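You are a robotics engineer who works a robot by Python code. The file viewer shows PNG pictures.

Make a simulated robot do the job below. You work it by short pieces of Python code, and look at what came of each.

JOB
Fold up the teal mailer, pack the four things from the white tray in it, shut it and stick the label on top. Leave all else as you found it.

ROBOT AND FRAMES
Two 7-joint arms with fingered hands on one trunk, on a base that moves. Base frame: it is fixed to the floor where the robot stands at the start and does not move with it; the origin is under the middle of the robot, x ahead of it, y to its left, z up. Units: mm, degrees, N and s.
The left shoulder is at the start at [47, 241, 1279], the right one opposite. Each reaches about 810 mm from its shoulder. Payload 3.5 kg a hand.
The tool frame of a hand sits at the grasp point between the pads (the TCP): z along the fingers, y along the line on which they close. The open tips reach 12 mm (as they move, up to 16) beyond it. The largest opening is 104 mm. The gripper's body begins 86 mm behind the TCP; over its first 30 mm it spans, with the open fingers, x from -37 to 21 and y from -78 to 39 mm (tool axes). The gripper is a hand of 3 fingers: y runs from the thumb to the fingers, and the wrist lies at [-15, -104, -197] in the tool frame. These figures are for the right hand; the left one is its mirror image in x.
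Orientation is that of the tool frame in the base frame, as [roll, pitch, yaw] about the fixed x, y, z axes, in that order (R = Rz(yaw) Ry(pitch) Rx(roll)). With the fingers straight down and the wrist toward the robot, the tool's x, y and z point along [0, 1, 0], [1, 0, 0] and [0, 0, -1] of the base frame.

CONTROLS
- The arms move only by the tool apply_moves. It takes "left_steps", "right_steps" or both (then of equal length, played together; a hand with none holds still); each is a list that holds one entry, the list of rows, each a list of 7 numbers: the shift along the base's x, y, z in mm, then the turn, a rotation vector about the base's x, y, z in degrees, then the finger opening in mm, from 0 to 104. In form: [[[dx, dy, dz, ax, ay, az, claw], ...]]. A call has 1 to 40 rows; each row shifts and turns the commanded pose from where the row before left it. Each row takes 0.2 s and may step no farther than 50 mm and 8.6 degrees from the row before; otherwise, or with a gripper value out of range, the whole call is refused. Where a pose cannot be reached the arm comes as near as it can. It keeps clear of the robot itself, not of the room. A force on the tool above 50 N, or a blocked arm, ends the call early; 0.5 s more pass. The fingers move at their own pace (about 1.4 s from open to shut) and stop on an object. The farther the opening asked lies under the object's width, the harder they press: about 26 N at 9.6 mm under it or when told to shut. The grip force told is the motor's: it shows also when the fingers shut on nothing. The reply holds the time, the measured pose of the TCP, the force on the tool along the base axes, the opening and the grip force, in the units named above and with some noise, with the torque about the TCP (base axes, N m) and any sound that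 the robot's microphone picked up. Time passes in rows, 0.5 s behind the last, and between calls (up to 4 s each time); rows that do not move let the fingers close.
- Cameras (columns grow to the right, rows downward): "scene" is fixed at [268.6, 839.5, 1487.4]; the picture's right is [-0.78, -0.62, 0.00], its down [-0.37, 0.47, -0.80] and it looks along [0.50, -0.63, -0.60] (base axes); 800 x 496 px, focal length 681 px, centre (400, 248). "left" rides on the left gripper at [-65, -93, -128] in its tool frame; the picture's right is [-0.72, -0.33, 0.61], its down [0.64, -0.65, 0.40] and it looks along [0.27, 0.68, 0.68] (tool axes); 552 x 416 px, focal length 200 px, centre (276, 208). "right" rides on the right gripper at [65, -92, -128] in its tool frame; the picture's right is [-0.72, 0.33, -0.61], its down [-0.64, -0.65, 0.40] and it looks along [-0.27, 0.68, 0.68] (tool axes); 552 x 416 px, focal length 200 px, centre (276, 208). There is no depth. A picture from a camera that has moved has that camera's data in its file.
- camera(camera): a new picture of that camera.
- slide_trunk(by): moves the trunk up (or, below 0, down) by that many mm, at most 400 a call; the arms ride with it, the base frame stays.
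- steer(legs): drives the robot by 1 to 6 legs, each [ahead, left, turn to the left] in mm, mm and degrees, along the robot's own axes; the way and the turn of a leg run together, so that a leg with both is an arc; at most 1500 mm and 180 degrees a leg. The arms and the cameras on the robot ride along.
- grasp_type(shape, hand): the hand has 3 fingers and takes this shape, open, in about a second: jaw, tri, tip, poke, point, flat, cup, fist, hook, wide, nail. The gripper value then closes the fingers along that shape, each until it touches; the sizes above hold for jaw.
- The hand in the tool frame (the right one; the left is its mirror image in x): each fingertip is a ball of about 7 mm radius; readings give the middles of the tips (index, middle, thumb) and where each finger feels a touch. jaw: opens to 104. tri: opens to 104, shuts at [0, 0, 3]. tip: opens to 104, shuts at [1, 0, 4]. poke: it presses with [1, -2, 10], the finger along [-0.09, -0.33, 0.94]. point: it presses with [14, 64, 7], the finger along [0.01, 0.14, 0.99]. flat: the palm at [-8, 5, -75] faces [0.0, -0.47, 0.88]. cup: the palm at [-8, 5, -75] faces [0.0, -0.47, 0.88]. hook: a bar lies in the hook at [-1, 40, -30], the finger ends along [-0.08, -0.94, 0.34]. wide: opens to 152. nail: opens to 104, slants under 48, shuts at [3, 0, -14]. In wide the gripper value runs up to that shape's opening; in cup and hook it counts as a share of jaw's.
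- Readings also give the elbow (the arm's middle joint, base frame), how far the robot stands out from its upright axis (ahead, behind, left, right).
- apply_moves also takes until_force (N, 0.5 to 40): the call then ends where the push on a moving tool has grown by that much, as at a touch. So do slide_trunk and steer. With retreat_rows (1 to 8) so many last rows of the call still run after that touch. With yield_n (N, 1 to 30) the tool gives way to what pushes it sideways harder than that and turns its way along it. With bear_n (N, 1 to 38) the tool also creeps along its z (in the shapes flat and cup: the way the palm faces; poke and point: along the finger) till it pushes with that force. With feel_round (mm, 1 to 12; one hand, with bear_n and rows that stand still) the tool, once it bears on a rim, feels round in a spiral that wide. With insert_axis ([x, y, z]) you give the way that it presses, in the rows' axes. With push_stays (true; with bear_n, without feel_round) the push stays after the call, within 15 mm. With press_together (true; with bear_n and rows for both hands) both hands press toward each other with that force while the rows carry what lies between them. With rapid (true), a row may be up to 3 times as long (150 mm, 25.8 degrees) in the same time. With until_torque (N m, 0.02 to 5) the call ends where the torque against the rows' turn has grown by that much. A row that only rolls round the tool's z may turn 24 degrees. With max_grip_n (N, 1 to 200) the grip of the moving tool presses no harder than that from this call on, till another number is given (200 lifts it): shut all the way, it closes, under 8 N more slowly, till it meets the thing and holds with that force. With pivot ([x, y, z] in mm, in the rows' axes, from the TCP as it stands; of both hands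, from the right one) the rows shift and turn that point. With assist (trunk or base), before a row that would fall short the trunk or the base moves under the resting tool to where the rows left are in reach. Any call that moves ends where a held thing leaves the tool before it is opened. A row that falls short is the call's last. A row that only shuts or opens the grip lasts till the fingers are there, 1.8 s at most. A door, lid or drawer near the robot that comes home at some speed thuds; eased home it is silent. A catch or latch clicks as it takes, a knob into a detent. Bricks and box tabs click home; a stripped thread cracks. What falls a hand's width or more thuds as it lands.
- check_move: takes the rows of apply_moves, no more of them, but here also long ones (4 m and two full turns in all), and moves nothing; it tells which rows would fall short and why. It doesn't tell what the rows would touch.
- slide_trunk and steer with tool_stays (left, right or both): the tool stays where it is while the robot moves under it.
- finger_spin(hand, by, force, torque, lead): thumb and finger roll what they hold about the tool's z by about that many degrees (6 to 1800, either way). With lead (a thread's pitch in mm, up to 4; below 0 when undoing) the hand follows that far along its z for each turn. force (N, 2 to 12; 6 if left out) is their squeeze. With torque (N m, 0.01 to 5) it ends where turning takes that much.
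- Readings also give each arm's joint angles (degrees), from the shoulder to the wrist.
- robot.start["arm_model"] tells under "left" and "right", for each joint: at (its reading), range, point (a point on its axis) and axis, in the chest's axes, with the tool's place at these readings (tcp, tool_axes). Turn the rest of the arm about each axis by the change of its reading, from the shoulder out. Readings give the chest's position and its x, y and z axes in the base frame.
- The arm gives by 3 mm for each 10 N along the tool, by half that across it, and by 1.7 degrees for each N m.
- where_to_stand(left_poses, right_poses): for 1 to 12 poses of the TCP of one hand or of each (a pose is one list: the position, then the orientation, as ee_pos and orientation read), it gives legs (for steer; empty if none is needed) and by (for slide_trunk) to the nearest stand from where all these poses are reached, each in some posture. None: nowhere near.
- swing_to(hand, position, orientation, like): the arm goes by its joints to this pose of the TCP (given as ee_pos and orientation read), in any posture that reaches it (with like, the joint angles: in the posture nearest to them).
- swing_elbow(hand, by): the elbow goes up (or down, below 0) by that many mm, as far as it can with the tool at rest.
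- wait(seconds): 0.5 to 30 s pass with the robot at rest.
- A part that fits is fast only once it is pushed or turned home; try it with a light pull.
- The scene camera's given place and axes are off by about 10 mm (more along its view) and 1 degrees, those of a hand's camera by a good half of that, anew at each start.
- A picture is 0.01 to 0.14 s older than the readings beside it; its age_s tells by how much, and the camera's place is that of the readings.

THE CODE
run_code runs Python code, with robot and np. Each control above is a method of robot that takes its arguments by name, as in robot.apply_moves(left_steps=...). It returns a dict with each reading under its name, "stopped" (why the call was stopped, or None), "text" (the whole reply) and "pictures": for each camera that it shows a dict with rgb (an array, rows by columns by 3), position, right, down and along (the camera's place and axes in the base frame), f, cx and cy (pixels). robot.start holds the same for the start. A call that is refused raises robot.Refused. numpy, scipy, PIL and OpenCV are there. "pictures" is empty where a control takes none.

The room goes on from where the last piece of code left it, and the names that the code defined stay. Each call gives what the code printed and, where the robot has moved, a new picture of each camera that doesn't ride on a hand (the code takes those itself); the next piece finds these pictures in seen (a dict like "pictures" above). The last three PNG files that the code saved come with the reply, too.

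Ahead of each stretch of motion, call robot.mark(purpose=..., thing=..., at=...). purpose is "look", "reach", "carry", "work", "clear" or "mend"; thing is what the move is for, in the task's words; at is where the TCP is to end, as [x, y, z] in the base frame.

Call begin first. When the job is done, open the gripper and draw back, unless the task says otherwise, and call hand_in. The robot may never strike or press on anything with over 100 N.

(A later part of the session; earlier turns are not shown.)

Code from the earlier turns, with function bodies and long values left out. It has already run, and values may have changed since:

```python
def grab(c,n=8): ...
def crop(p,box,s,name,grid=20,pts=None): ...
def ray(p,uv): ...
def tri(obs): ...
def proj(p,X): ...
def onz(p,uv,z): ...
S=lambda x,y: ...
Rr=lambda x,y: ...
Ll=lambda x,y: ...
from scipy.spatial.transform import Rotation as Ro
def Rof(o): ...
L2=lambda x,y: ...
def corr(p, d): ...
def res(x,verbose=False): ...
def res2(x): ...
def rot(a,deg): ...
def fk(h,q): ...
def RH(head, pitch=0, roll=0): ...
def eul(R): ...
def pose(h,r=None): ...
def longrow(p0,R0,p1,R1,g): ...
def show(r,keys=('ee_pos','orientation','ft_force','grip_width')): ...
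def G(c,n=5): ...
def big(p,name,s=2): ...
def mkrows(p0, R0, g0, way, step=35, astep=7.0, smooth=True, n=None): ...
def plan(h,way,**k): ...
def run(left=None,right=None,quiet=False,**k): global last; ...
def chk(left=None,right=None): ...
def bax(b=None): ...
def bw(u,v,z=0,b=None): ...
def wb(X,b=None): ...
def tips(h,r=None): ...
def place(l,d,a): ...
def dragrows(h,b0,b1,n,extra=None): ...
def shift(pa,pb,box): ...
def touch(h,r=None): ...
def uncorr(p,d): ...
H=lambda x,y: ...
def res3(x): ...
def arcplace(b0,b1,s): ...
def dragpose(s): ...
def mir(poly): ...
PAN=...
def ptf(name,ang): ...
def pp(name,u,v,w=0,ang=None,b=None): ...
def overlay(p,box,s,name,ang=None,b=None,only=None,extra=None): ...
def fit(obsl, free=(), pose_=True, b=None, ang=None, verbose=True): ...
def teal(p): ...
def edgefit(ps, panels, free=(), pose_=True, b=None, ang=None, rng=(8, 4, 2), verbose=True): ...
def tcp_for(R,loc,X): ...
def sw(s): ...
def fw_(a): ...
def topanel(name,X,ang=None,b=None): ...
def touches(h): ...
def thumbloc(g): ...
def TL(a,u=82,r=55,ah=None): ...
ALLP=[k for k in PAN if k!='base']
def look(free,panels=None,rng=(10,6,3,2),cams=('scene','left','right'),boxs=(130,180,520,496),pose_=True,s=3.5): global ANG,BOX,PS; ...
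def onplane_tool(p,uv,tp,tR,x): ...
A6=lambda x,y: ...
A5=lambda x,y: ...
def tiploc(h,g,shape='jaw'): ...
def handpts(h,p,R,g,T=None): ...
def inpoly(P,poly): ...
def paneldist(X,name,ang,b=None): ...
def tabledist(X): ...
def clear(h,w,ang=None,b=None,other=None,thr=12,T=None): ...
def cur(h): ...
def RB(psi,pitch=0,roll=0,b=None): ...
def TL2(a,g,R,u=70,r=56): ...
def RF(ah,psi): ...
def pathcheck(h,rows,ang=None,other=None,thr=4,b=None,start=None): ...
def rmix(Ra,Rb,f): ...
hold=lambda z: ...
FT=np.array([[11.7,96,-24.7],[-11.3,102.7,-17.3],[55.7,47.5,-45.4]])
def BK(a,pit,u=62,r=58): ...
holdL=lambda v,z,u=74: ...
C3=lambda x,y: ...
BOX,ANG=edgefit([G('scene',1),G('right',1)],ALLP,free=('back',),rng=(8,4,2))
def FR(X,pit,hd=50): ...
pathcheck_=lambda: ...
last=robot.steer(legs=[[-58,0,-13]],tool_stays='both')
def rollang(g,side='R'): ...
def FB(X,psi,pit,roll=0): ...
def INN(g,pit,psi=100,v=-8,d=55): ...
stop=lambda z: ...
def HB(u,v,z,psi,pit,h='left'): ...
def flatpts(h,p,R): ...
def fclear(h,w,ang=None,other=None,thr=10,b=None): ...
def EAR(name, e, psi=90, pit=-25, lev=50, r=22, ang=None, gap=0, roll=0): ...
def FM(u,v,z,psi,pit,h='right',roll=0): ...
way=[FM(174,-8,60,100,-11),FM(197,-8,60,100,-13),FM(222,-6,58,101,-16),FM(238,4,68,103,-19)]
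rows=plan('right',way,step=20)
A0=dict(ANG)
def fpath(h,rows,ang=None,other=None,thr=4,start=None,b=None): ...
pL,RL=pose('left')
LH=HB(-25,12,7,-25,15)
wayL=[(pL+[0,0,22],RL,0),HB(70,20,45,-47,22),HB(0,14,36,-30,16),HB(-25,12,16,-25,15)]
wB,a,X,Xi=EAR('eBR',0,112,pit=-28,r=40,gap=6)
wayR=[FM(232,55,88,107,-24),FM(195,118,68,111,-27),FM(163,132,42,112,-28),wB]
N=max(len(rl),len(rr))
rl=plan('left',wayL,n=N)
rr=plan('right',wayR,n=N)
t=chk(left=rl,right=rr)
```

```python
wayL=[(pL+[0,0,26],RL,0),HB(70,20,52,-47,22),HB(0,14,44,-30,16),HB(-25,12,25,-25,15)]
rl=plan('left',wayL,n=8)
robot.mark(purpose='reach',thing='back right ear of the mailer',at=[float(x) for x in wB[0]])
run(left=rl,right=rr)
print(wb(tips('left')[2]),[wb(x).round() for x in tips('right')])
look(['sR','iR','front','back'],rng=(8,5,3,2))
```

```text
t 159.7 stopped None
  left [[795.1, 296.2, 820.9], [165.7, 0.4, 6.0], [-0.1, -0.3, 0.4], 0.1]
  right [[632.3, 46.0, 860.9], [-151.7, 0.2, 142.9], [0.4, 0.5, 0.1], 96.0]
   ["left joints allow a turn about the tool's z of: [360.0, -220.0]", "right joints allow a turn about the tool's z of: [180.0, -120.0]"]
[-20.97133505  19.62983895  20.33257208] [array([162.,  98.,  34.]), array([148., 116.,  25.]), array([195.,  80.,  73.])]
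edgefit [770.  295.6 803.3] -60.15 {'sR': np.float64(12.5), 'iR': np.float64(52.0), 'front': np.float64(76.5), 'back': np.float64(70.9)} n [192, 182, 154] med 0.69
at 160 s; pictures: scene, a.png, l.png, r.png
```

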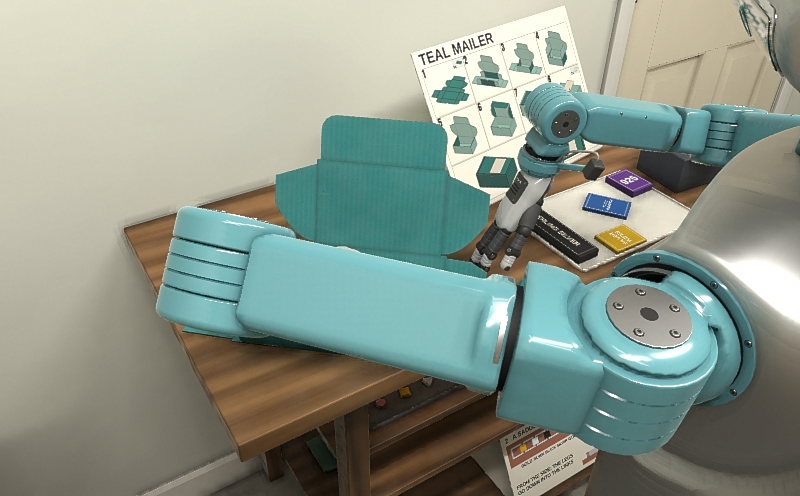

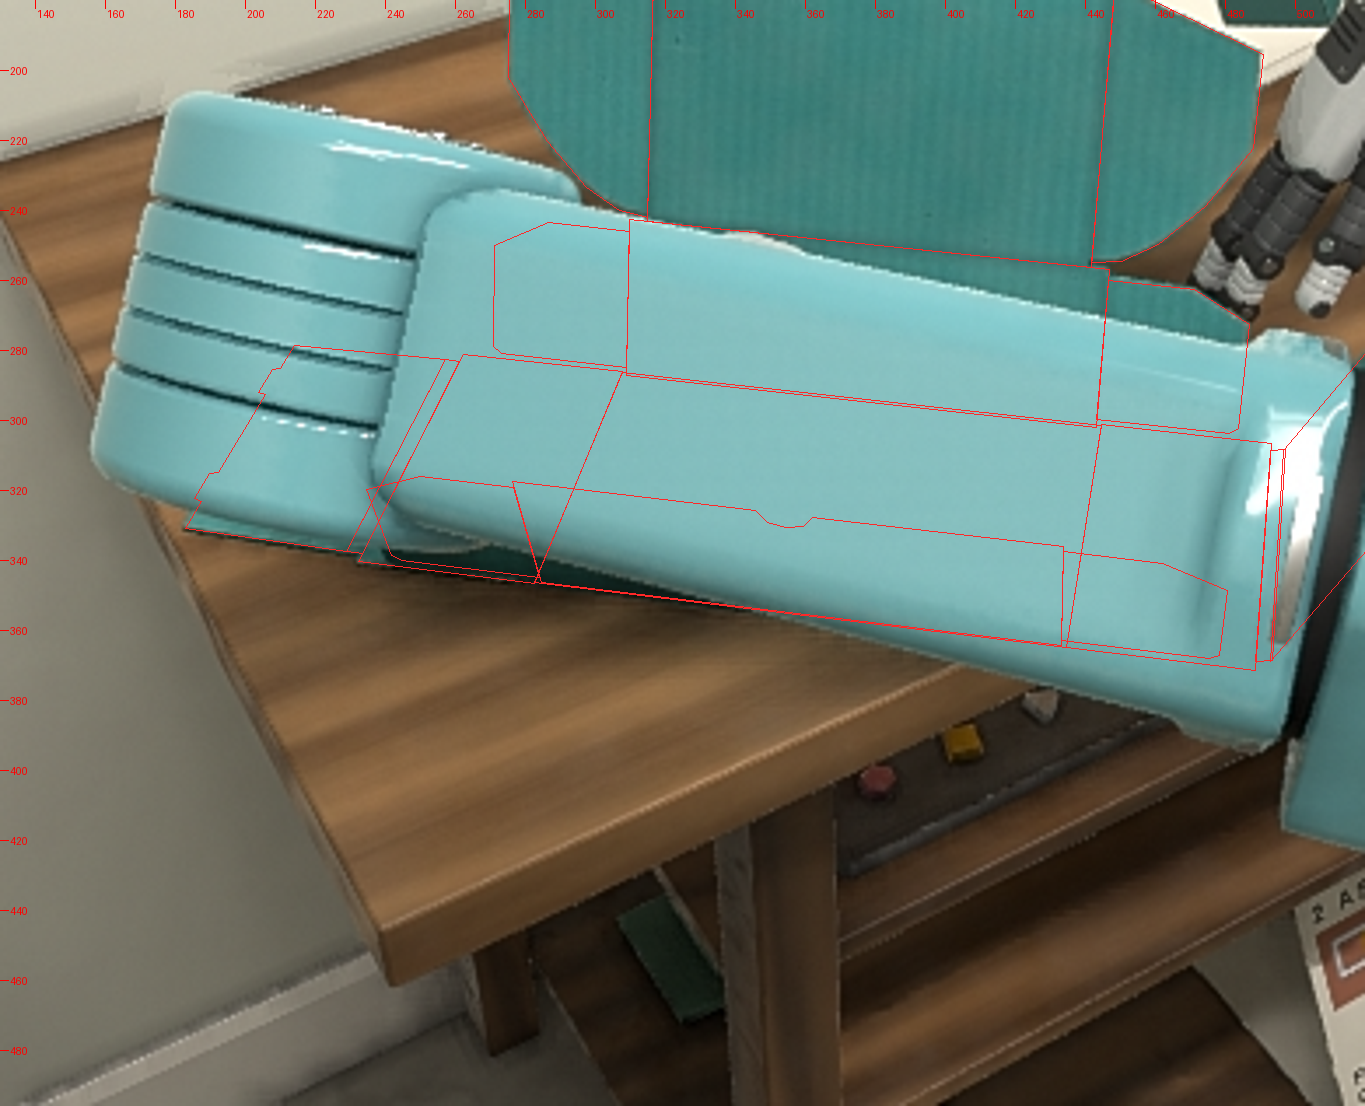

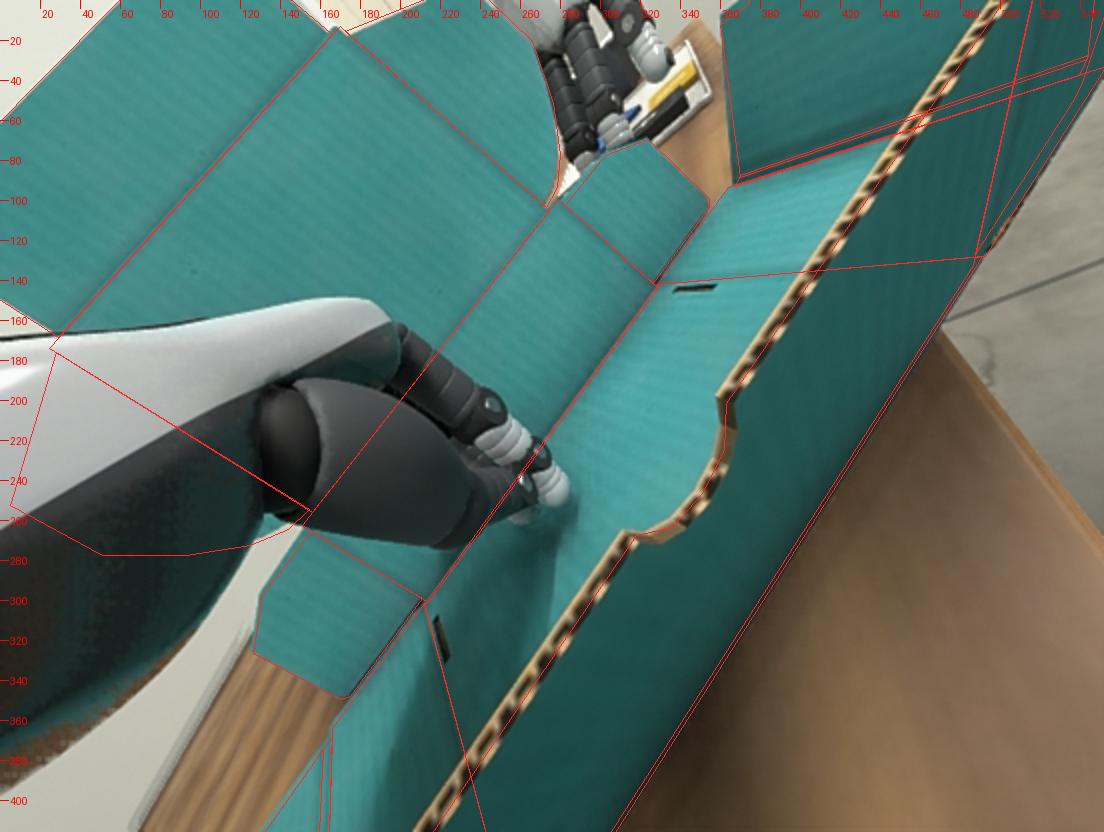

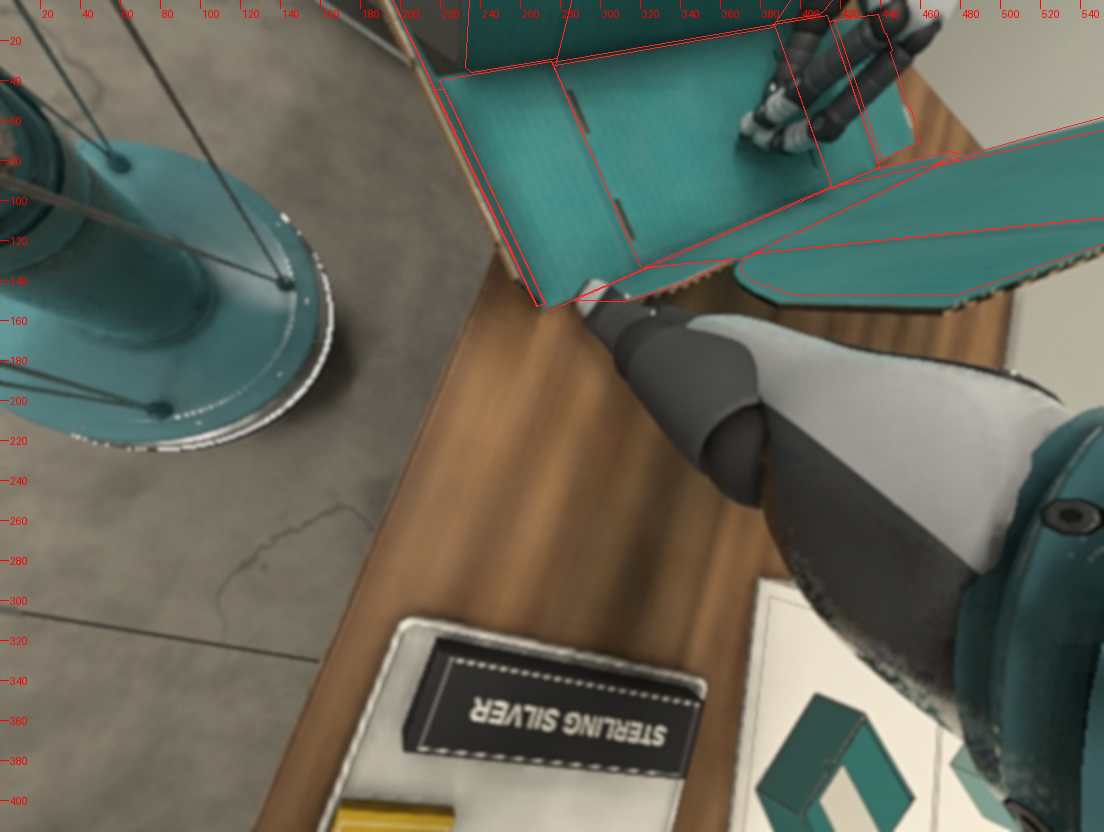

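```python
PT1=dict(PS)
eu,ev=bax();A0=dict(ANG)
LH=HB(-21,19,7,-24,14)
wayB=[]
for e,psi,r,pit in ((5,110,38,-28),(30,103,29,-27),(60,95,23,-26),(90,87,22,-25),(115,80,22,-25),(136,75,22,-25)):
    w,a,X,Xi=EAR('eBR',e,psi,pit,r=r);wayB.append(w);print('B',e,X.round(),Xi.round(),fclear('right',w,a,other=LH))
rr=plan('right',wayB,step=14);print(len(rr));t=chk(right=rr)
```

```text
B 5 [152. 106.  24.] [162.  85.  34.] eBR/index:0 iR/thumb:7
B 30 [153.  77.  25.] [161.  56.  34.] eBR/index:0
B 60 [139.  51.  28.] [143.  28.  37.] eBR/index:0+middle:8
B 90 [114.  39.  31.] [115.  15.  41.] eBR/index:2+middle:0
B 115 [97. 38. 31.] [95. 15. 41.] eBR/index:10+middle:0
B 136 [82. 42. 30.] [79. 19. 39.] eBR/middle:-0
13
every row is in reach
right fingertips at the last pose, as now bent (base frame): [[710.0, 240.0, 842.0], [723.0, 220.0, 833.0], [676.0, 262.0, 878.0]]
at 160 s; pictures: scene
```

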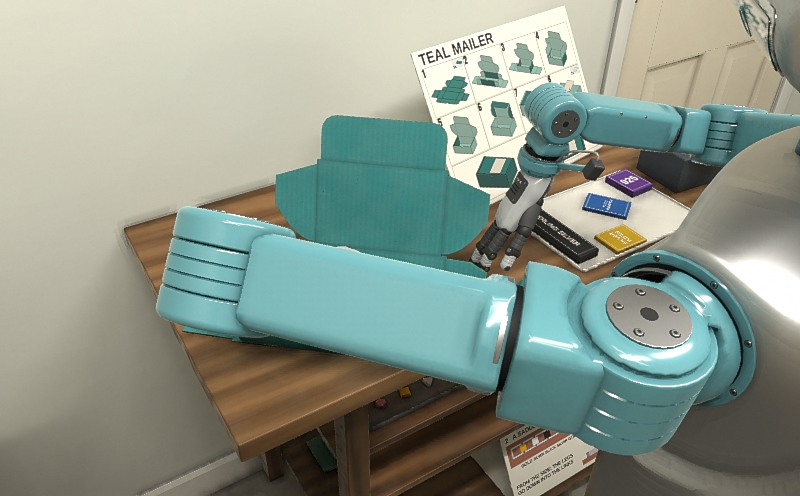

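```python
robot.mark(purpose='work',thing='mailer base, held down',at=[795,296,808])
run(left=[[0,0,-6,0,0,0,0],[0,0,-5,0,0,0,0]]+[[0]*7]*3,bear_n=22,push_stays=True,insert_axis=[0,0,-1])
robot.mark(purpose='work',thing='back right ear of the mailer',at=[float(x) for x in wayB[-1][0]])
rr=plan('right',wayB,step=14)
run(right=rr)
print([wb(x).round() for x in tips('right')],touch('right'))
ANG['eBR']=125
look(['eBR','back'],rng=(12,8,4,2))
```

```text
t 160.9 stopped None
  left [[797.0, 294.4, 812.0], [165.1, 0.3, 6.1], [-3.5, 1.8, 23.6], 0.1]
  right [[630.1, 46.7, 860.4], [-151.7, 0.3, 143.1], [0.5, -0.3, 0.2], 96.0]
   ["left joints allow a turn about the tool's z of: [90.0, -200.0]"]
t 164.0 stopped None
  left [[797.1, 294.5, 812.0], [165.1, 0.2, 6.1], [-3.6, 2.5, 21.1], 0.1]
  right [[618.1, 203.7, 860.0], [-155.0, 0.0, 104.8], [-1.7, 0.3, 0.0], 96.0]
   ["right joints allow a turn about the tool's z of: [100.0, -130.0]"]
[array([81., 19., 39.]), array([79., 40., 29.]), array([ 99., -17.,  76.])] [None, [-14.1, 114.2, -18.5], None]
edgefit [772.1 294.8 803.3] -60.2 {'eBR': np.float64(117.8), 'back': np.float64(68.8)} n [136, 189, 114] med 1.23
at 164 s; pictures: scene, a.png, l.png, r.png
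```

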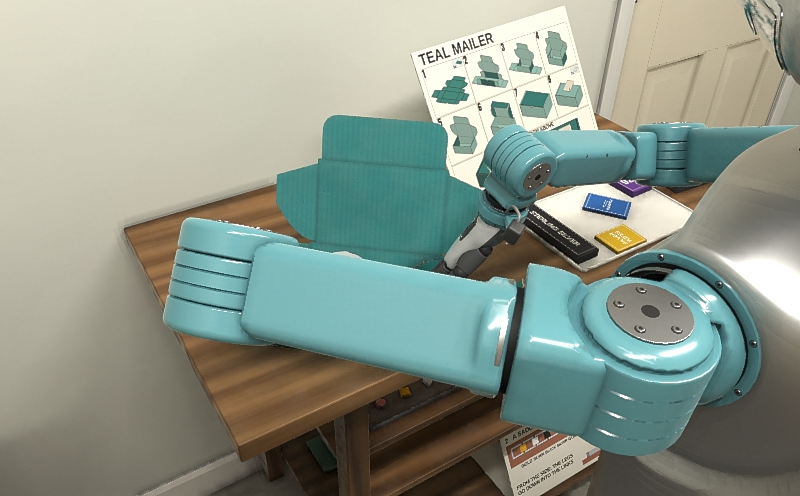

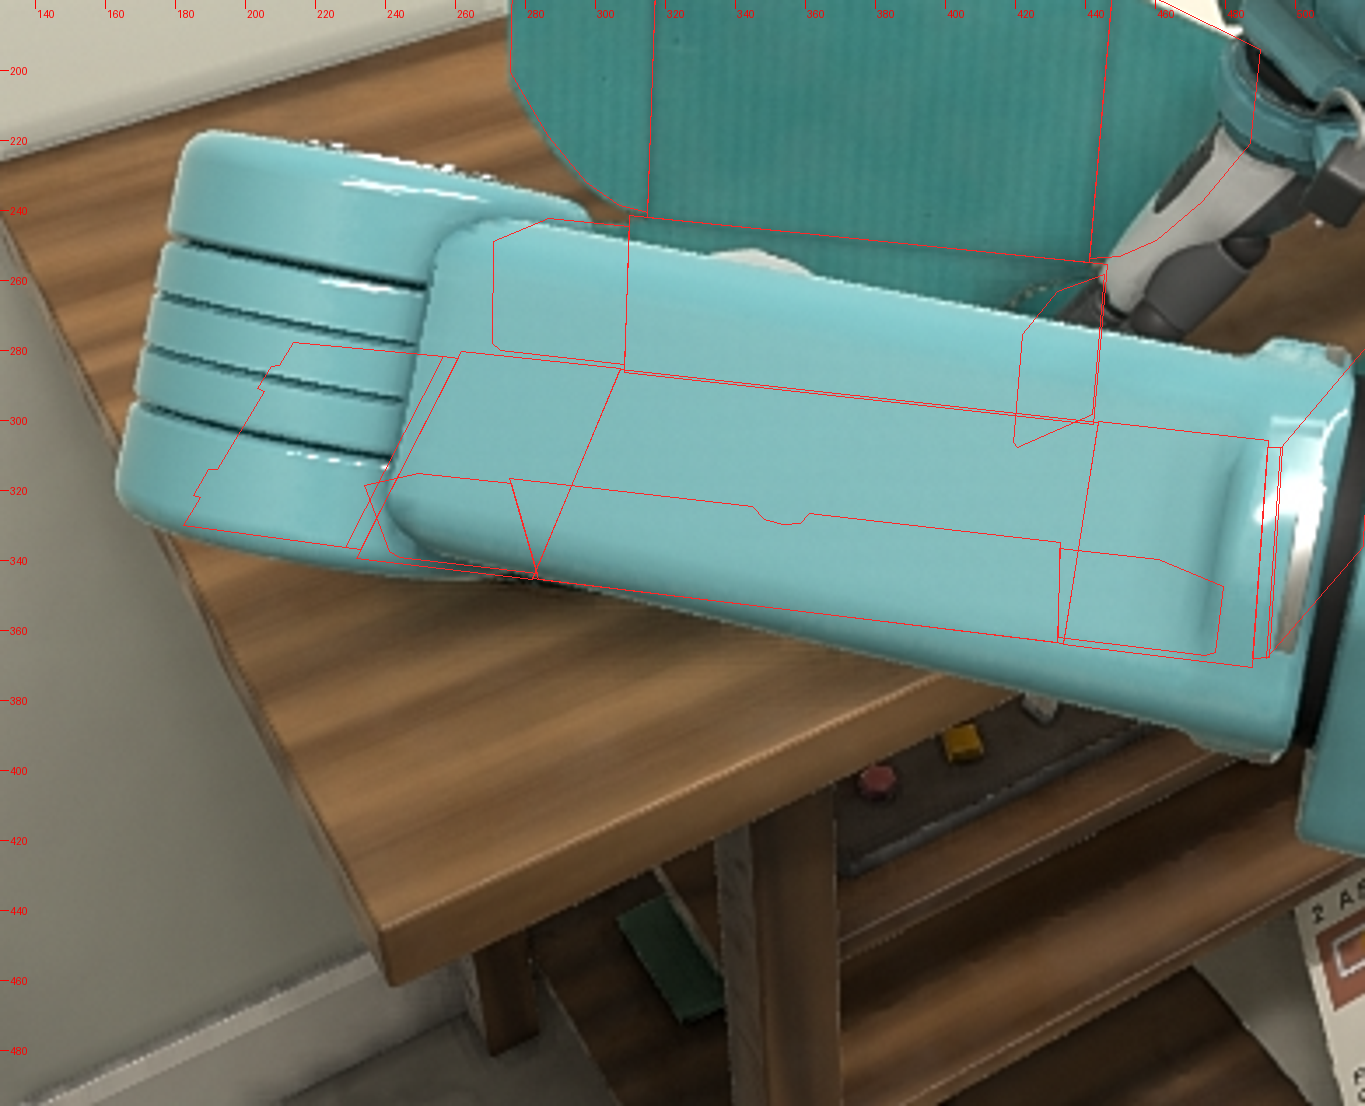

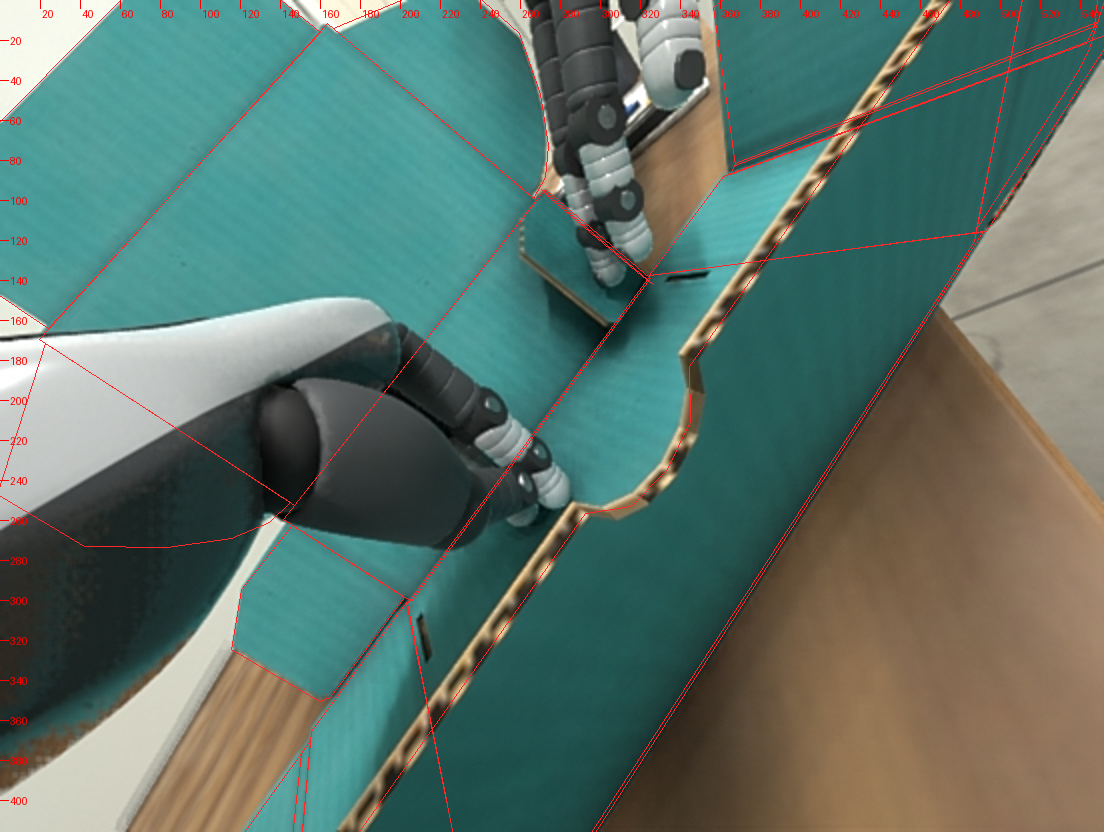

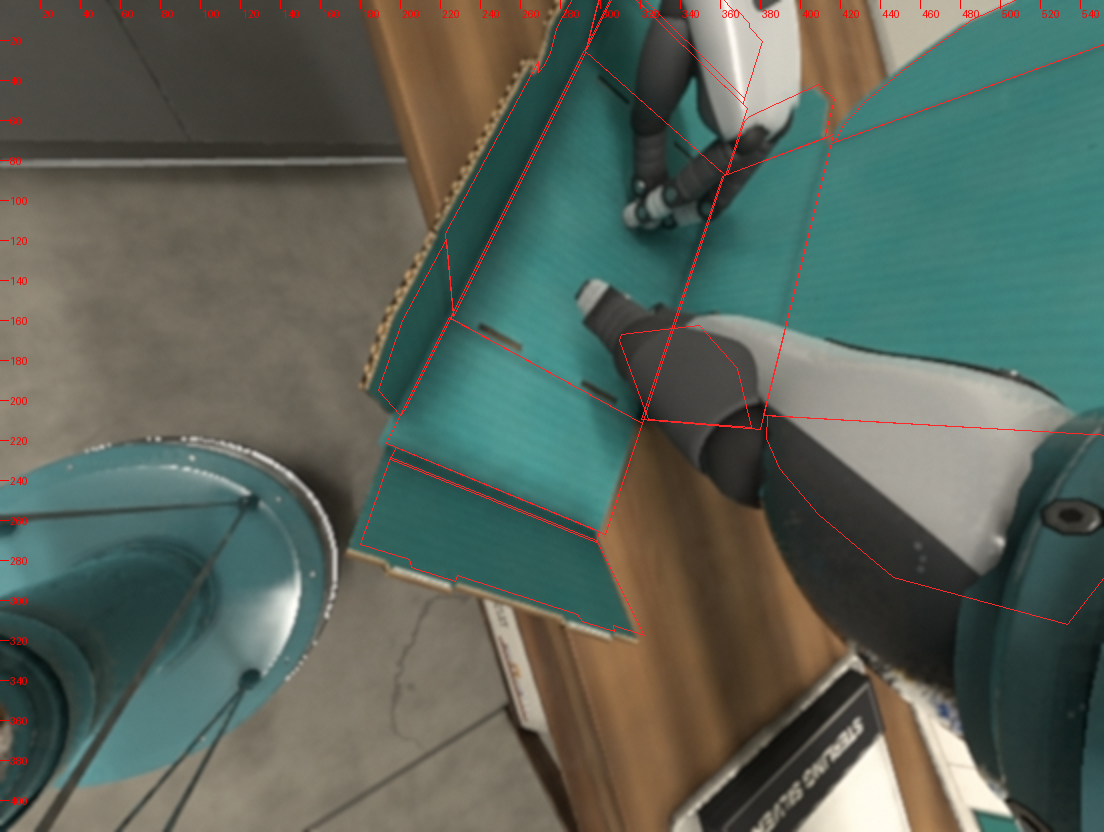

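```python
for e in (120,125,130,135,140):
    a={**ANG,'eBR':e};print(e,proj(PS['left'],pp('eBR',166.7,74,-1,a)).round(1),proj(PS['left'],pp('eBR',166.7,121.5,-1,a)).round(1))
b2,a2=edgefit([PS['right']],ALLP,free=['front','sR','iR'],rng=(8,5,3,2))
b3,a3=edgefit([PS['left'],PS['scene']],ALLP,free=['front','back','sR','iR'],rng=(8,5,3,2))
print(last['text'])
```

```text
120 [323.2 141.8] [278.  103.4]
125 [318.7 147. ] [274.1 109.4]
130 [314.5 152. ] [270.4 115.2]
135 [310.4 156.6] [267.1 120.7]
140 [306.6 160.9] [264.  125.9]
edgefit [769.6 297.  803.3] -60.33 {'front': np.float64(78.6), 'sR': np.float64(48.0), 'iR': np.float64(15.0)} n [124] med 0.28
edgefit [772.3 294.9 803.3] -60.22 {'front': np.float64(76.8), 'back': np.float64(68.8), 'sR': np.float64(9.2), 'iR': np.float64(60.4)} n [184, 144] med 0.98
time_s: 164.0
left_ee_pos: [797.1, 294.5, 812.0]
left_orientation: [165.1, 0.2, 6.1]
left_ft_force: [-3.6, 2.5, 21.1]
left_still pressing with: 22
left_ft_torque: [0.02, 0.01, 0.0]
left_grip_width: 0.1
left_grip_force: 19.8
left_shape: jaw
left_fingertips: [[-6.9, -2.0, 2.3], [10.2, 1.7, 1.9], [1.3, 6.0, -1.3]]
left_joint angles: [103.7, 38.5, -131.8, 81.5, 0.8, 25.9, 79.2]
left_elbow: [637.9, 598.3, 1143.9]
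right_ee_pos: [618.1, 203.7, 860.0]
right_orientation: [-155.0, 0.0, 104.8]
right_ft_force: [-1.7, 0.3, 0.0]
right_ft_torque: [0.0, -0.01, 0.04]
right_grip_width: 96.0
right_grip_force: 0.0
right_shape: flat
right_fingertips: [[10.9, 95.8, -25.2], [-9.4, 106.3, -18.9], [41.0, 55.7, -47.6]]
right_touch: [-, [-14.1, 114.2, -18.5], -]
right_joint angles: [74.1, 10.3, -74.6, 103.2, 56.5, -98.5, 56.5]
right_elbow: [512.8, -66.1, 1020.2]
right joints allow a turn about the tool's z of: [100.0, -130.0]
trunk travel left (down, up): [-245.0, 510.0]
robot x, y, heading: [218.0, 272.3, -12.9]
stands out: [587.0, 240.0, 488.0, 325.0]
chest position: [279.4, 260.8, 1150.8]
chest axes: [[0.9603, -0.2184, -0.1737], [0.2218, 0.9751, 0.0003], [0.1693, -0.0389, 0.9848]]
at 164 s; pictures: none, as the robot has not moved
```

```python
BOX={'c':np.array([770.8,295.8,803.3]),'a':-60.25};ANG.update(front=77,back=70,sR=32,iR=32,eBR=76);A0=dict(ANG);eu,ev=bax()
LH=cur('left')
wayF=[]
for e,psi,r,pit,gap in ((0,100,40,-25,7),(5,100,38,-25,0),(30,100,29,-25,0),(60,102,23,-25,0),(90,106,22,-25,0),(115,111,22,-25,0),(137,116,22,-25,0)):
    w,a,X,Xi=EAR('eFR',e,psi,pit,r=r,gap=gap);wayF.append(w);print('F',e,X.round(),Xi.round(),fclear('right',w,a,other=LH))
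trans=[FM(100,36,34,80,-25),FM(122,22,48,86,-25),FM(140,-20,82,92,-25),FM(155,-72,84,97,-25),FM(158,-106,56,100,-25)]
rr=plan('right',trans+wayF[:1],step=26);print(len(rr));fpath('right',rr,thr=8,other=LH);t=chk(right=rr)
p,R=wayF[0][:2]
r2=mkrows(p,R,104,wayF[1:],step=15);print(len(r2));t=chk(right=rr+r2)
```

```text
F 0 [152. -99.  25.] [ 159. -121.   35.] eFR/middle:7
F 5 [154. -86.  26.] [ 161. -108.   36.] eFR/middle:0
F 30 [156. -56.  24.] [162. -78.  33.] eFR/middle:0
F 60 [141. -27.  24.] [148. -49.  34.] eFR/middle:0
F 90 [114. -13.  27.] [123. -34.  36.] eFR/index:9+middle:-0
F 115 [ 87. -14.  27.] [ 98. -34.  36.] eFR/index:2+middle:0
F 137 [ 69. -22.  25.] [ 82. -41.  34.] eFR/index:0+middle:4
9
  row 1 eBR/middle:-8
  row 2 eBR/middle:-6
  row 9 eFR/middle:7
right hand would fall short: row 7, 8 (row 7: the arm would meet the robot's body; short by 12.0 mm and 1.0 degrees; the last pose is in reach with the trunk moved by 50.0 mm; with assist the robot looks for a place from which the rows are in reach)
right fingertips at the last pose, as now bent (base frame): [[576.0, 321.0, 838.0], [597.0, 309.0, 830.0], [537.0, 327.0, 875.0]]
11
right hand would fall short: row 7, 8 (row 7: the arm would meet the robot's body; short by 12.0 mm and 1.0 degrees; another posture of the arm reaches the last pose; with assist the robot looks for a place from which the rows are in reach)
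right fingertips at the last pose, as now bent (base frame): [[683.0, 290.0, 838.0], [706.0, 285.0, 830.0], [643.0, 285.0, 875.0]]
at 164 s; pictures: scene
```

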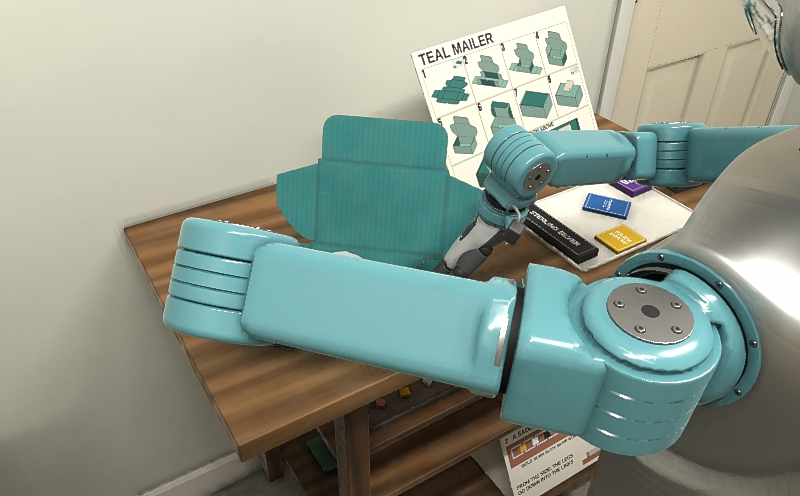

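```python
for ps,pit in ((108,-25),(115,-25),(108,-31),(115,-31)):
    wayF=[]
    for e,psi,r,gap in ((0,ps,40,7),(5,ps,38,0),(30,ps,29,0),(60,ps,23,0),(90,ps+1,22,0),(115,max(ps+1,112),22,0),(138,116,22,0)):
        w,a,X,Xi=EAR('eFR',e,psi,pit,r=r,gap=gap);wayF.append(w)
    print(ps,pit,X.round(),[fclear('right',w,None,other=LH,thr=5) for w in wayF[:3]])
    trans=[FM(100,33,34,82,-25),FM(121,14,46,91,-25),FM(143,-22,74,ps-10,pit),FM(160,-70,78,ps-1,pit),FM(158,-104,54,ps,pit)]
    rr=plan('right',trans+wayF[:1],step=26);print(len(rr));fpath('right',rr,thr=6,other=LH)
    p,R=wayF[0][:2]
    r2=mkrows(p,R,104,wayF[1:],step=15);t=chk(right=rr+r2)
    if 'short' not in t: break
```

```text
108 -25 [ 69. -22.  25.] ['', 'eFR/middle:-4', 'eFR/index:-6']
9
  row 1 eBR/middle:-4
  row 2 eBR/middle:-7
right hand would fall short: row 7, 8 (row 7: the arm would meet the robot's body; short by 4.0 mm and 0.0 degrees; another posture of the arm reaches the last pose; with assist the robot looks for a place from which the rows are in reach)
right fingertips at the last pose, as now bent (base frame): [[683.0, 291.0, 838.0], [706.0, 285.0, 829.0], [643.0, 286.0, 875.0]]
115 -25 [ 69. -22.  25.] ['', 'eFR/middle:-4', 'eFR/index:-4+middle:4']
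9
  row 1 eBR/middle:-4
  row 2 eBR/middle:-6
every row is in reach
right fingertips at the last pose, as now bent (base frame): [[683.0, 291.0, 838.0], [706.0, 285.0, 829.0], [643.0, 286.0, 875.0]]
at 164 s; pictures: scene
```

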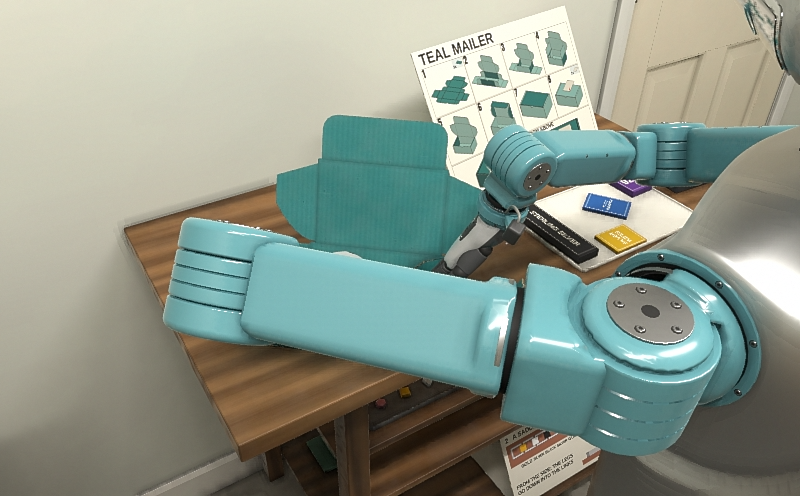

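```python
robot.mark(purpose='work',thing='front right ear of the mailer',at=[float(x) for x in wayF[-1][0]])
run(right=rr+r2)
print([wb(x).round() for x in tips('right')],touch('right'))
ANG['eFR']=135
look(['eBR','eFR','front','back'],rng=(10,6,4,2))
```

```text
t 169.5 stopped None
  left [[797.1, 294.4, 812.0], [165.1, 0.2, 6.1], [-3.2, 1.5, 20.5], 0.1]
  right [[636.6, 205.2, 855.8], [-155.0, 0.0, 145.3], [-0.6, -0.8, 0.6], 96.0]
   ["right joints allow a turn about the tool's z of: [110.0, -90.0]"]
[array([ 79., -39.,  35.]), array([ 63., -23.,  25.]), array([115., -55.,  72.])] [[16.1, 103.3, -23.1], None, None]
edgefit [768.5 294.2 803.3] -59.3 {'eBR': np.float64(73.4), 'eFR': np.float64(139.3), 'front': np.float64(73.3), 'back': np.float64(67.5)} n [149, 146, 180] med 0.92
at 170 s; pictures: scene, a.png, l.png, r.png
```

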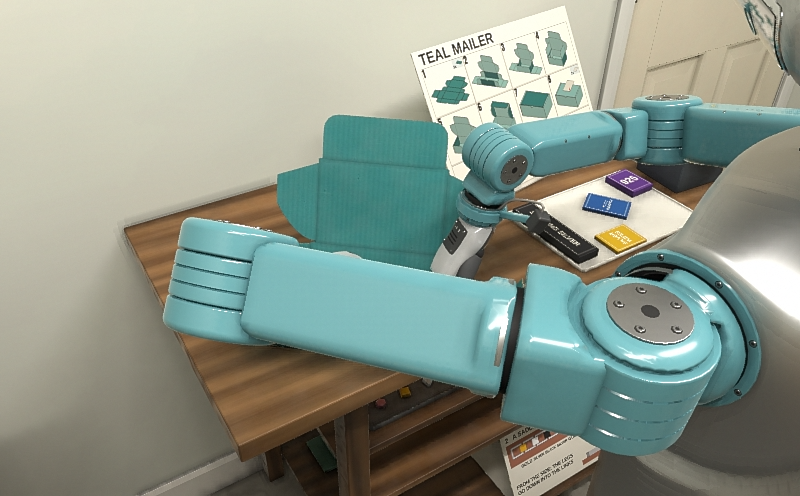

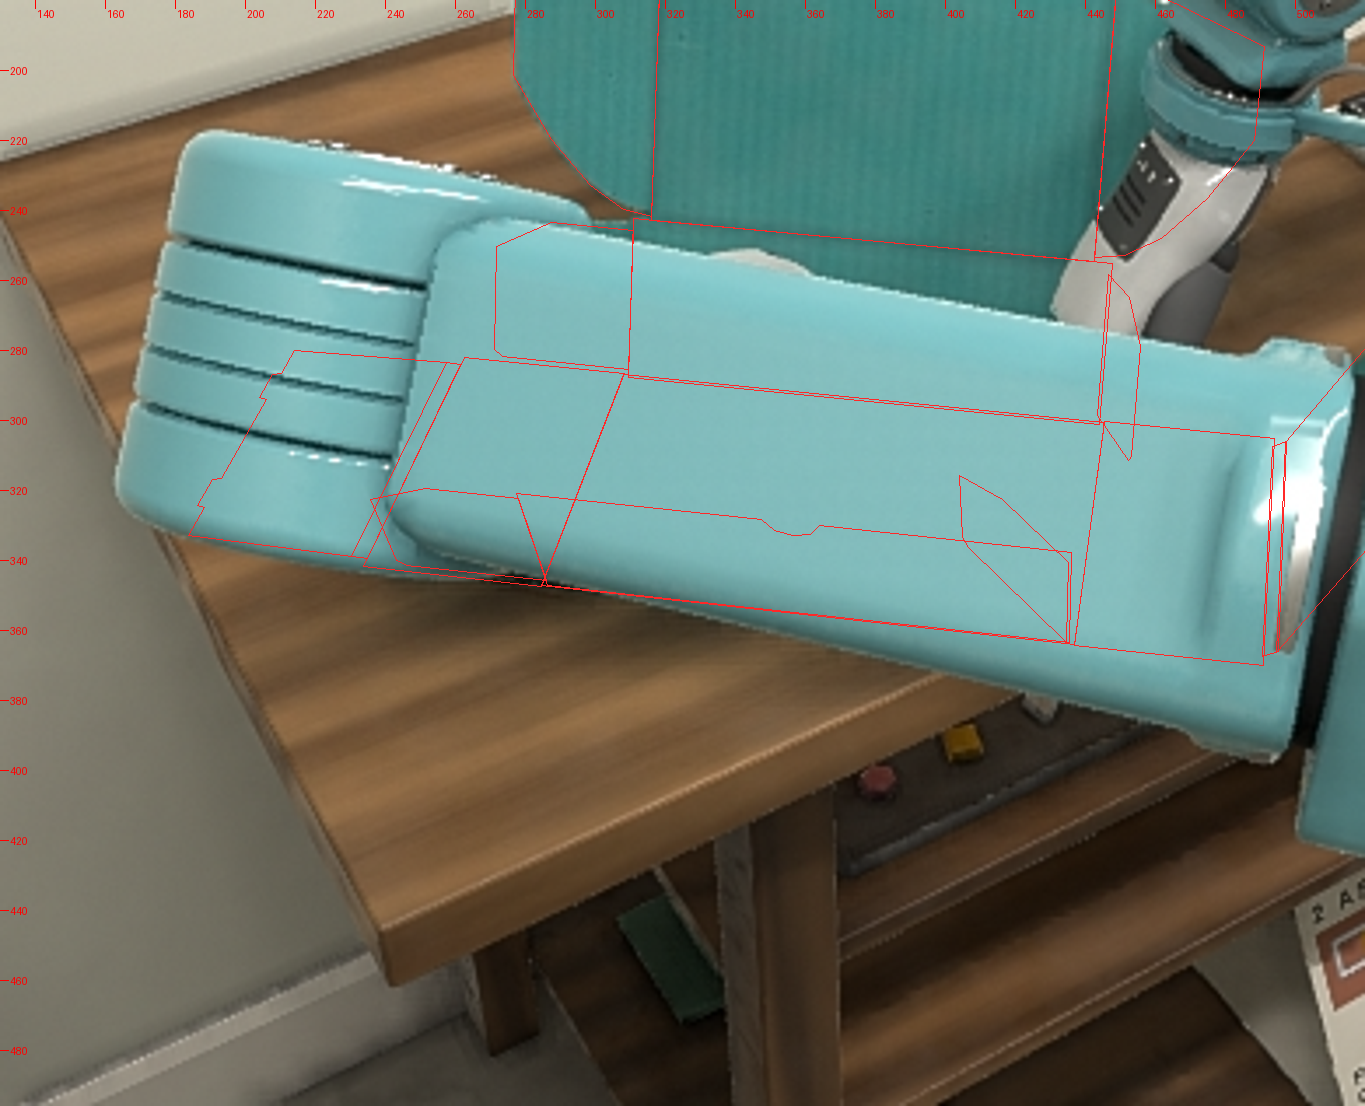

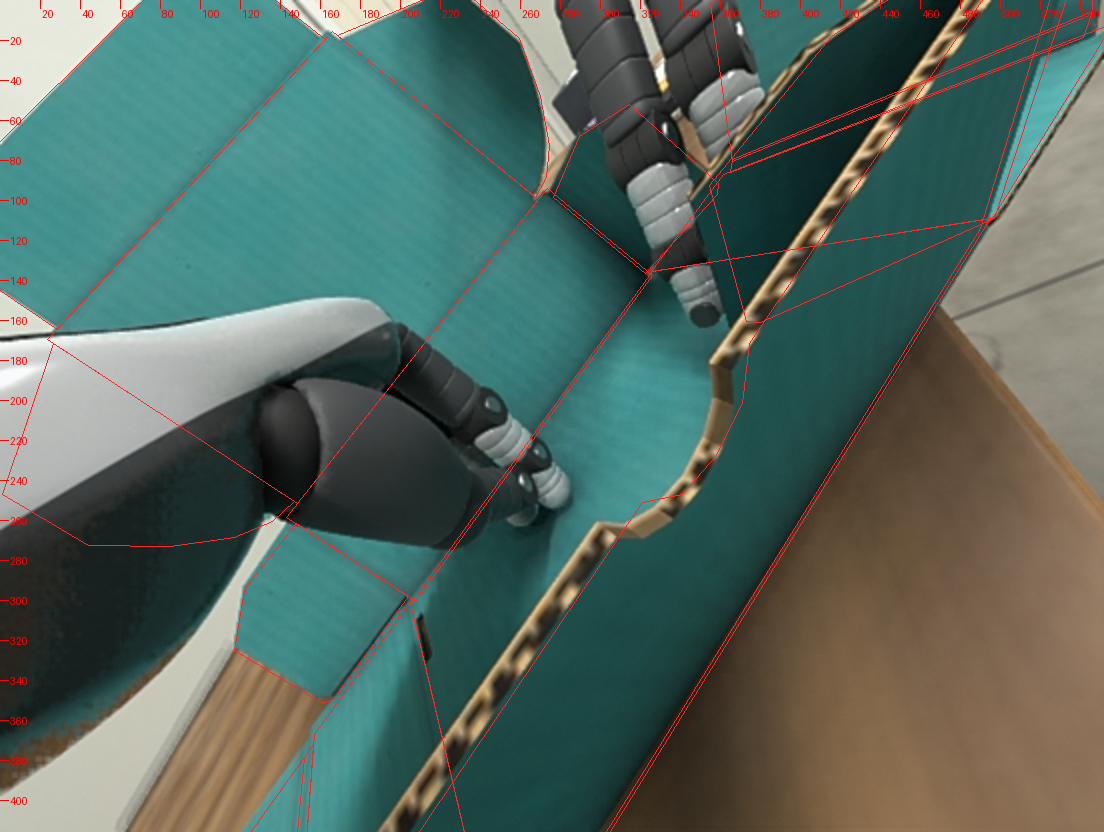

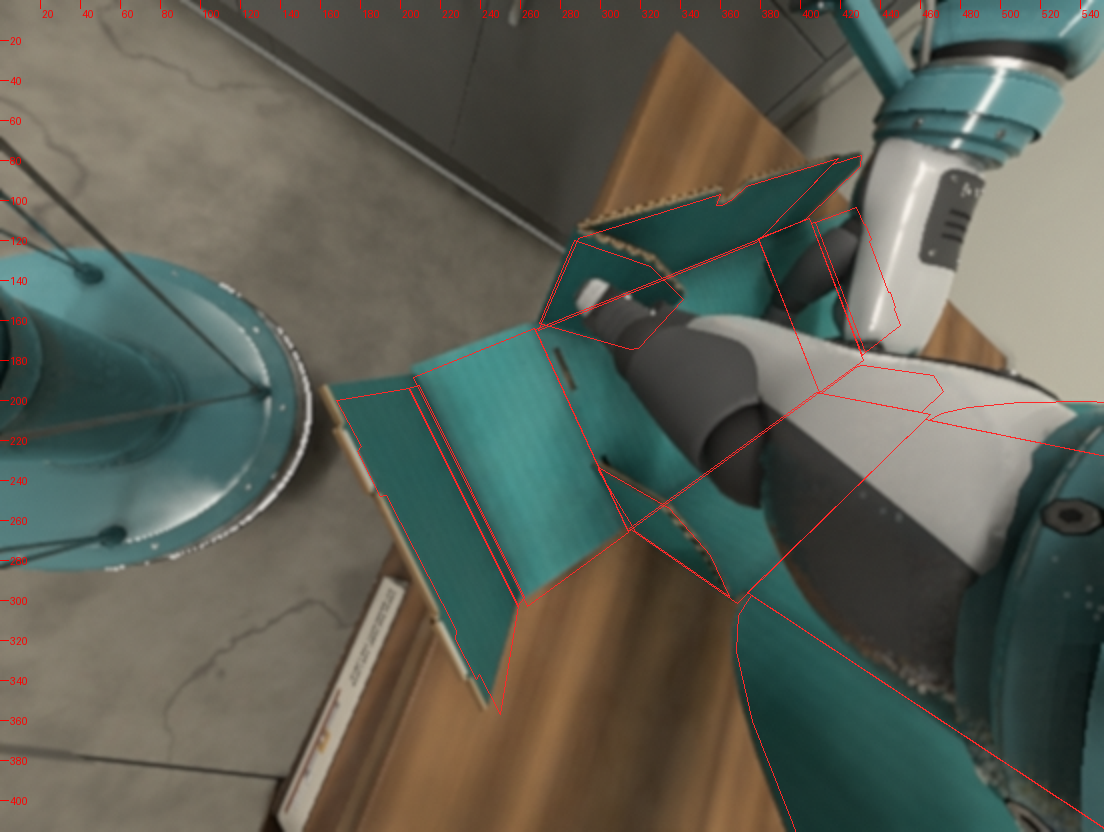

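```python
BOX={'c':np.array([769.5,295.3,803.3]),'a':-59.8};ANG.update(front=76,back=69,sR=32,iR=32,eBR=74,eFR=74);A0=dict(ANG);eu,ev=bax()
LH=cur('left')
def sideang(al,g,side='R',base=None):
    a=dict(base or A0);a['o'+side]=al;a['s'+side]=g/2;a['i'+side]=g/2
    for e in ('eB','eF'): a[e+side]=float(np.interp(al,[50,90],[a[e+side],90]))
    return a
def UP(al,pit,g=104,r=52,v=-35,psi=90,gap=0,side='R',gam=64):
    h='right' if side=='R' else 'left';su=1 if side=='R' else -1
    a=sideang(al,gam,side);X=pp('o'+side,su*(107.5+r),v,-9.5-gap,ang=a);R=RB(psi*su,pit)
    return (tcp_for(R,tiploc(h,g)[2],X),R,g),a
for psi in (90,80):
  for pit in (55,62,68,75):
    for r in (52,60):
        w,a=UP(0,pit,r=r,gap=2,psi=psi);print(psi,pit,r,wb(w[0]).round(),clear('right',w,a,thr=10,other=LH))
print()
for al,pit in ((0,70),(15,68),(30,64),(45,58),(60,52),(75,47),(90,42)):
    w,a=UP(al,pit,r=58);print(al,pit,wb(w[0]).round(),[wb(w[0]+w[1]@t).round() for t in tiploc('right',104)[1:]],clear('right',w,a,thr=14,other=LH))
```

```text
90 55 52 [127. -35.  37.] oR/thumb:-8 sR/thumb:2 iR/palm:-5+thumb:-3+thumbP:-13
90 55 60 [135. -35.  37.] oR/thumb:-8 sR/thumb:-4 iR/palm:-1+thumb:-10+thumbP:-16
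90 62 52 [133. -35.  41.] oR/thumb:-7 sR/thumb:-1 iR/palm:-6+thumb:-9+thumbP:-14
90 62 60 [141. -35.  41.] oR/thumb:-7 sR/thumb:-6 iR/palm:-1+thumb:-9+thumbP:-8
90 68 52 [139. -35.  43.] oR/thumb:-8 sR/thumb:-3 iR/palm:-6+thumb:-10+thumbP:-10
90 68 60 [147. -35.  43.] oR/thumb:-8 sR/thumb:-8 iR/palm:-0+thumb:-9+thumbP:-3
90 75 52 [146. -35.  45.] oR/thumb:-8 sR/thumb:-7 iR/palm:-4+thumb:-9+thumbP:-4
90 75 60 [154. -35.  45.] oR/thumb:-7 sR/thumb:-8 iR/palm:2+thumb:-7+thumbP:3
80 55 52 [128. -29.  37.] oR/thumb:-8 sR/thumb:2 iR/palm:-5+thumb:-2+thumbP:-12
80 55 60 [136. -29.  37.] oR/thumb:-8 sR/thumb:-4 iR/palm:-1+thumb:-9+thumbP:-16
80 62 52 [134. -30.  41.] oR/thumb:-7 sR/thumb:-1 iR/palm:-6+thumb:-8+thumbP:-14
80 62 60 [142. -30.  41.] oR/thumb:-7 sR/thumb:-6 iR/palm:-1+thumb:-9+thumbP:-8
80 68 52 [139. -31.  43.] oR/thumb:-8 sR/thumb:-3 iR/palm:-5+thumb:-10+thumbP:-10
80 68 60 [147. -31.  43.] oR/thumb:-8 sR/thumb:-8 iR/palm:-0+thumb:-9+thumbP:-3
80 75 52 [146. -33.  45.] oR/thumb:-8 sR/thumb:-6+thumbP:10 iR/palm:-3+thumb:-9+thumbP:-5
80 75 60 [154. -33.  45.] oR/thumb:-8 sR/thumb:-8 iR/palm:2+thumb:-7+thumbP:2

0 70 [147. -35.  46.] [array([124., -24., 100.]), array([166., -35., -10.])] oR/thumb:-8 sR/thumb:-6 iR/palm:0+thumb:-9+thumbP:-4
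15 68 [145. -35.  61.] [array([120., -24., 114.]), array([166., -35.,   6.])] oR/thumb:-8 sR/thumb:-8 iR/palm:6+thumb:-6+thumbP:6
30 64 [138. -35.  74.] [array([109., -24., 125.]), array([162., -35.,  21.])] oR/thumb:-5 sR/thumb:-5 iR/thumb:-3+thumbP:13
45 58 [125. -35.  84.] [array([ 91., -24., 132.]), array([154., -35.,  34.])] oR/thumb:-2 sR/thumb:-2 iR/thumb:1
60 52 [109. -35.  92.] [array([ 70., -24., 136.]), array([144., -35.,  45.])] oR/thumb:-0 sR/thumb:0 iR/middle:13+thumb:5
75 47 [ 92. -35.  96.] [array([ 49., -24., 137.]), array([130., -35.,  53.])] eFR/thumb:12 oR/thumb:-0 sR/thumb:3 iR/middle:14+thumb:9
90 42 [ 73. -35.  97.] [array([ 27., -24., 134.]), array([116., -35.,  57.])] eFR/thumb:2 oR/thumb:0 sR/thumb:6 iR/thumb:12
at 170 s; pictures: none, as the robot has not moved
```

```python
def UP(al,pit,g=104,r=52,v=-35,psi=90,gap=0,side='R',gam=64):
    h='right' if side=='R' else 'left';su=1 if side=='R' else -1
    a=sideang(al,gam,side);o='o'+side;X=pp(o,su*(107.5+r),v,-60,ang=a);R=RB(psi*su,pit);n=pp(o,0,0,1,ang=a)-pp(o,0,0,0,ang=a)
    p=tcp_for(R,tiploc(h,g)[2],X)
    for i in range(90):
        P,Rd,N=handpts(h,p,R,g);m=np.char.startswith(N,'thumb')
        d=min((paneldist(P[m],k+side,a)-Rd[m]).min() for k in 'osi')
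        if d<=gap+0.2: break
        p=p+n*min(max(d-gap,0.2),3)
    return (p,R,g),a
for pit in (50,58,66,74):
    for r in (56,64):
        w,a=UP(0,pit,r=r);print(pit,r,wb(w[0]).round(),wb(w[0]+w[1]@tiploc('right',104)[2]).round(),clear('right',w,a,thr=10,other=LH))
print()
for al,pit,r in ((0,62,60),(15,60,60),(30,57,59),(45,53,57),(60,49,55),(75,45,52),(90,41,50)):
    w,a=UP(al,pit,r=r);print(al,pit,wb(w[0]).round(),[wb(w[0]+w[1]@t).round() for t in tiploc('right',104)[1:]],clear('right',w,a,thr=14,other=LH))
```

```text
50 56 [127. -35. -14.] [164. -35. -60.] eFR/index:-8+indexP:-7+middle:-8+middleP:-9 oR/thumb:7+thumbP:2 sR/thumb:7+thumbP:-3 iR/palm:-19+thumb:8+thumbP:-7
50 64 [135. -35. -14.] [172. -35. -60.] eFR/index:-7+indexP:1+middle:-8+middleP:-2 sR/thumbP:5 iR/palm:-18+thumbP:0
58 56 [134. -35.   4.] [163. -35. -46.] eFR/index:-8+indexP:8+middle:-8+middleP:5 oR/thumb:5+thumbP:5 sR/thumb:2+thumbP:1 iR/palm:-19+thumb:2+thumbP:0
58 64 [142. -35.  18.] [172. -35. -32.] eFR/index:-6+middle:-3 oR/thumb:3 sR/thumb:0+thumbP:7 iR/palm:-17+thumb:0+thumbP:1
66 56 [141. -35.  21.] [163. -35. -33.] eFR/index:-4+middle:1 oR/thumb:2+thumbP:10 sR/thumb:0+thumbP:3 iR/palm:-19+thumb:0+thumbP:2
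66 64 [149. -35.  29.] [172. -35. -25.] eFR/index:5+middle:7 oR/thumb:2 sR/thumb:0 iR/palm:-8+thumb:0+thumbP:5
74 56 [149. -35.  31.] [163. -35. -26.] oR/thumb:1 sR/thumb:0+thumbP:8 iR/indexP:6+palm:-10+thumb:0+thumbP:5
74 64 [157. -35.  37.] [172. -35. -20.] oR/thumb:1 sR/thumb:0 iR/palm:-1+thumb:0+thumbP:9

0 62 [141. -35.  19.] [array([111., -24.,  69.]), array([168., -35., -33.])] eFR/index:-6+middle:-1 oR/thumb:3+thumbP:12 sR/thumb:0+thumbP:5 iR/palm:-19+thumb:0+thumbP:2
15 60 [143. -35.  46.] [array([111., -24.,  94.]), array([171., -35.,  -6.])] oR/thumb:1 sR/thumb:0+thumbP:13 iR/indexP:8+middleP:13+palm:-5+thumb:0+thumbP:8
30 57 [136. -35.  65.] [array([101., -24., 112.]), array([166., -35.,  15.])] oR/thumb:0 sR/thumb:0 iR/indexP:9+middleP:12+palm:9+thumb:1+thumbP:13
45 53 [122. -35.  78.] [array([ 84., -24., 123.]), array([156., -35.,  30.])] oR/thumb:0 sR/thumb:0 iR/indexP:11+middleP:11+thumb:3
60 49 [105. -35.  87.] [array([ 64., -24., 129.]), array([143., -35.,  42.])] oR/thumb:0 sR/thumb:0 iR/middle:12+middleP:12+thumb:4
75 45 [ 89. -35.  89.] [array([ 45., -24., 128.]), array([129., -35.,  47.])] eFR/thumb:11 oR/thumb:-0 sR/thumb:4 iR/index:11+middle:10+thumb:9
90 41 [ 73. -35.  88.] [array([ 26., -24., 124.]), array([116., -35.,  49.])] eFR/thumb:2 oR/thumb:-0 sR/thumb:8 iR/index:11+middle:11
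at 170 s; pictures: none, as the robot has not moved
```

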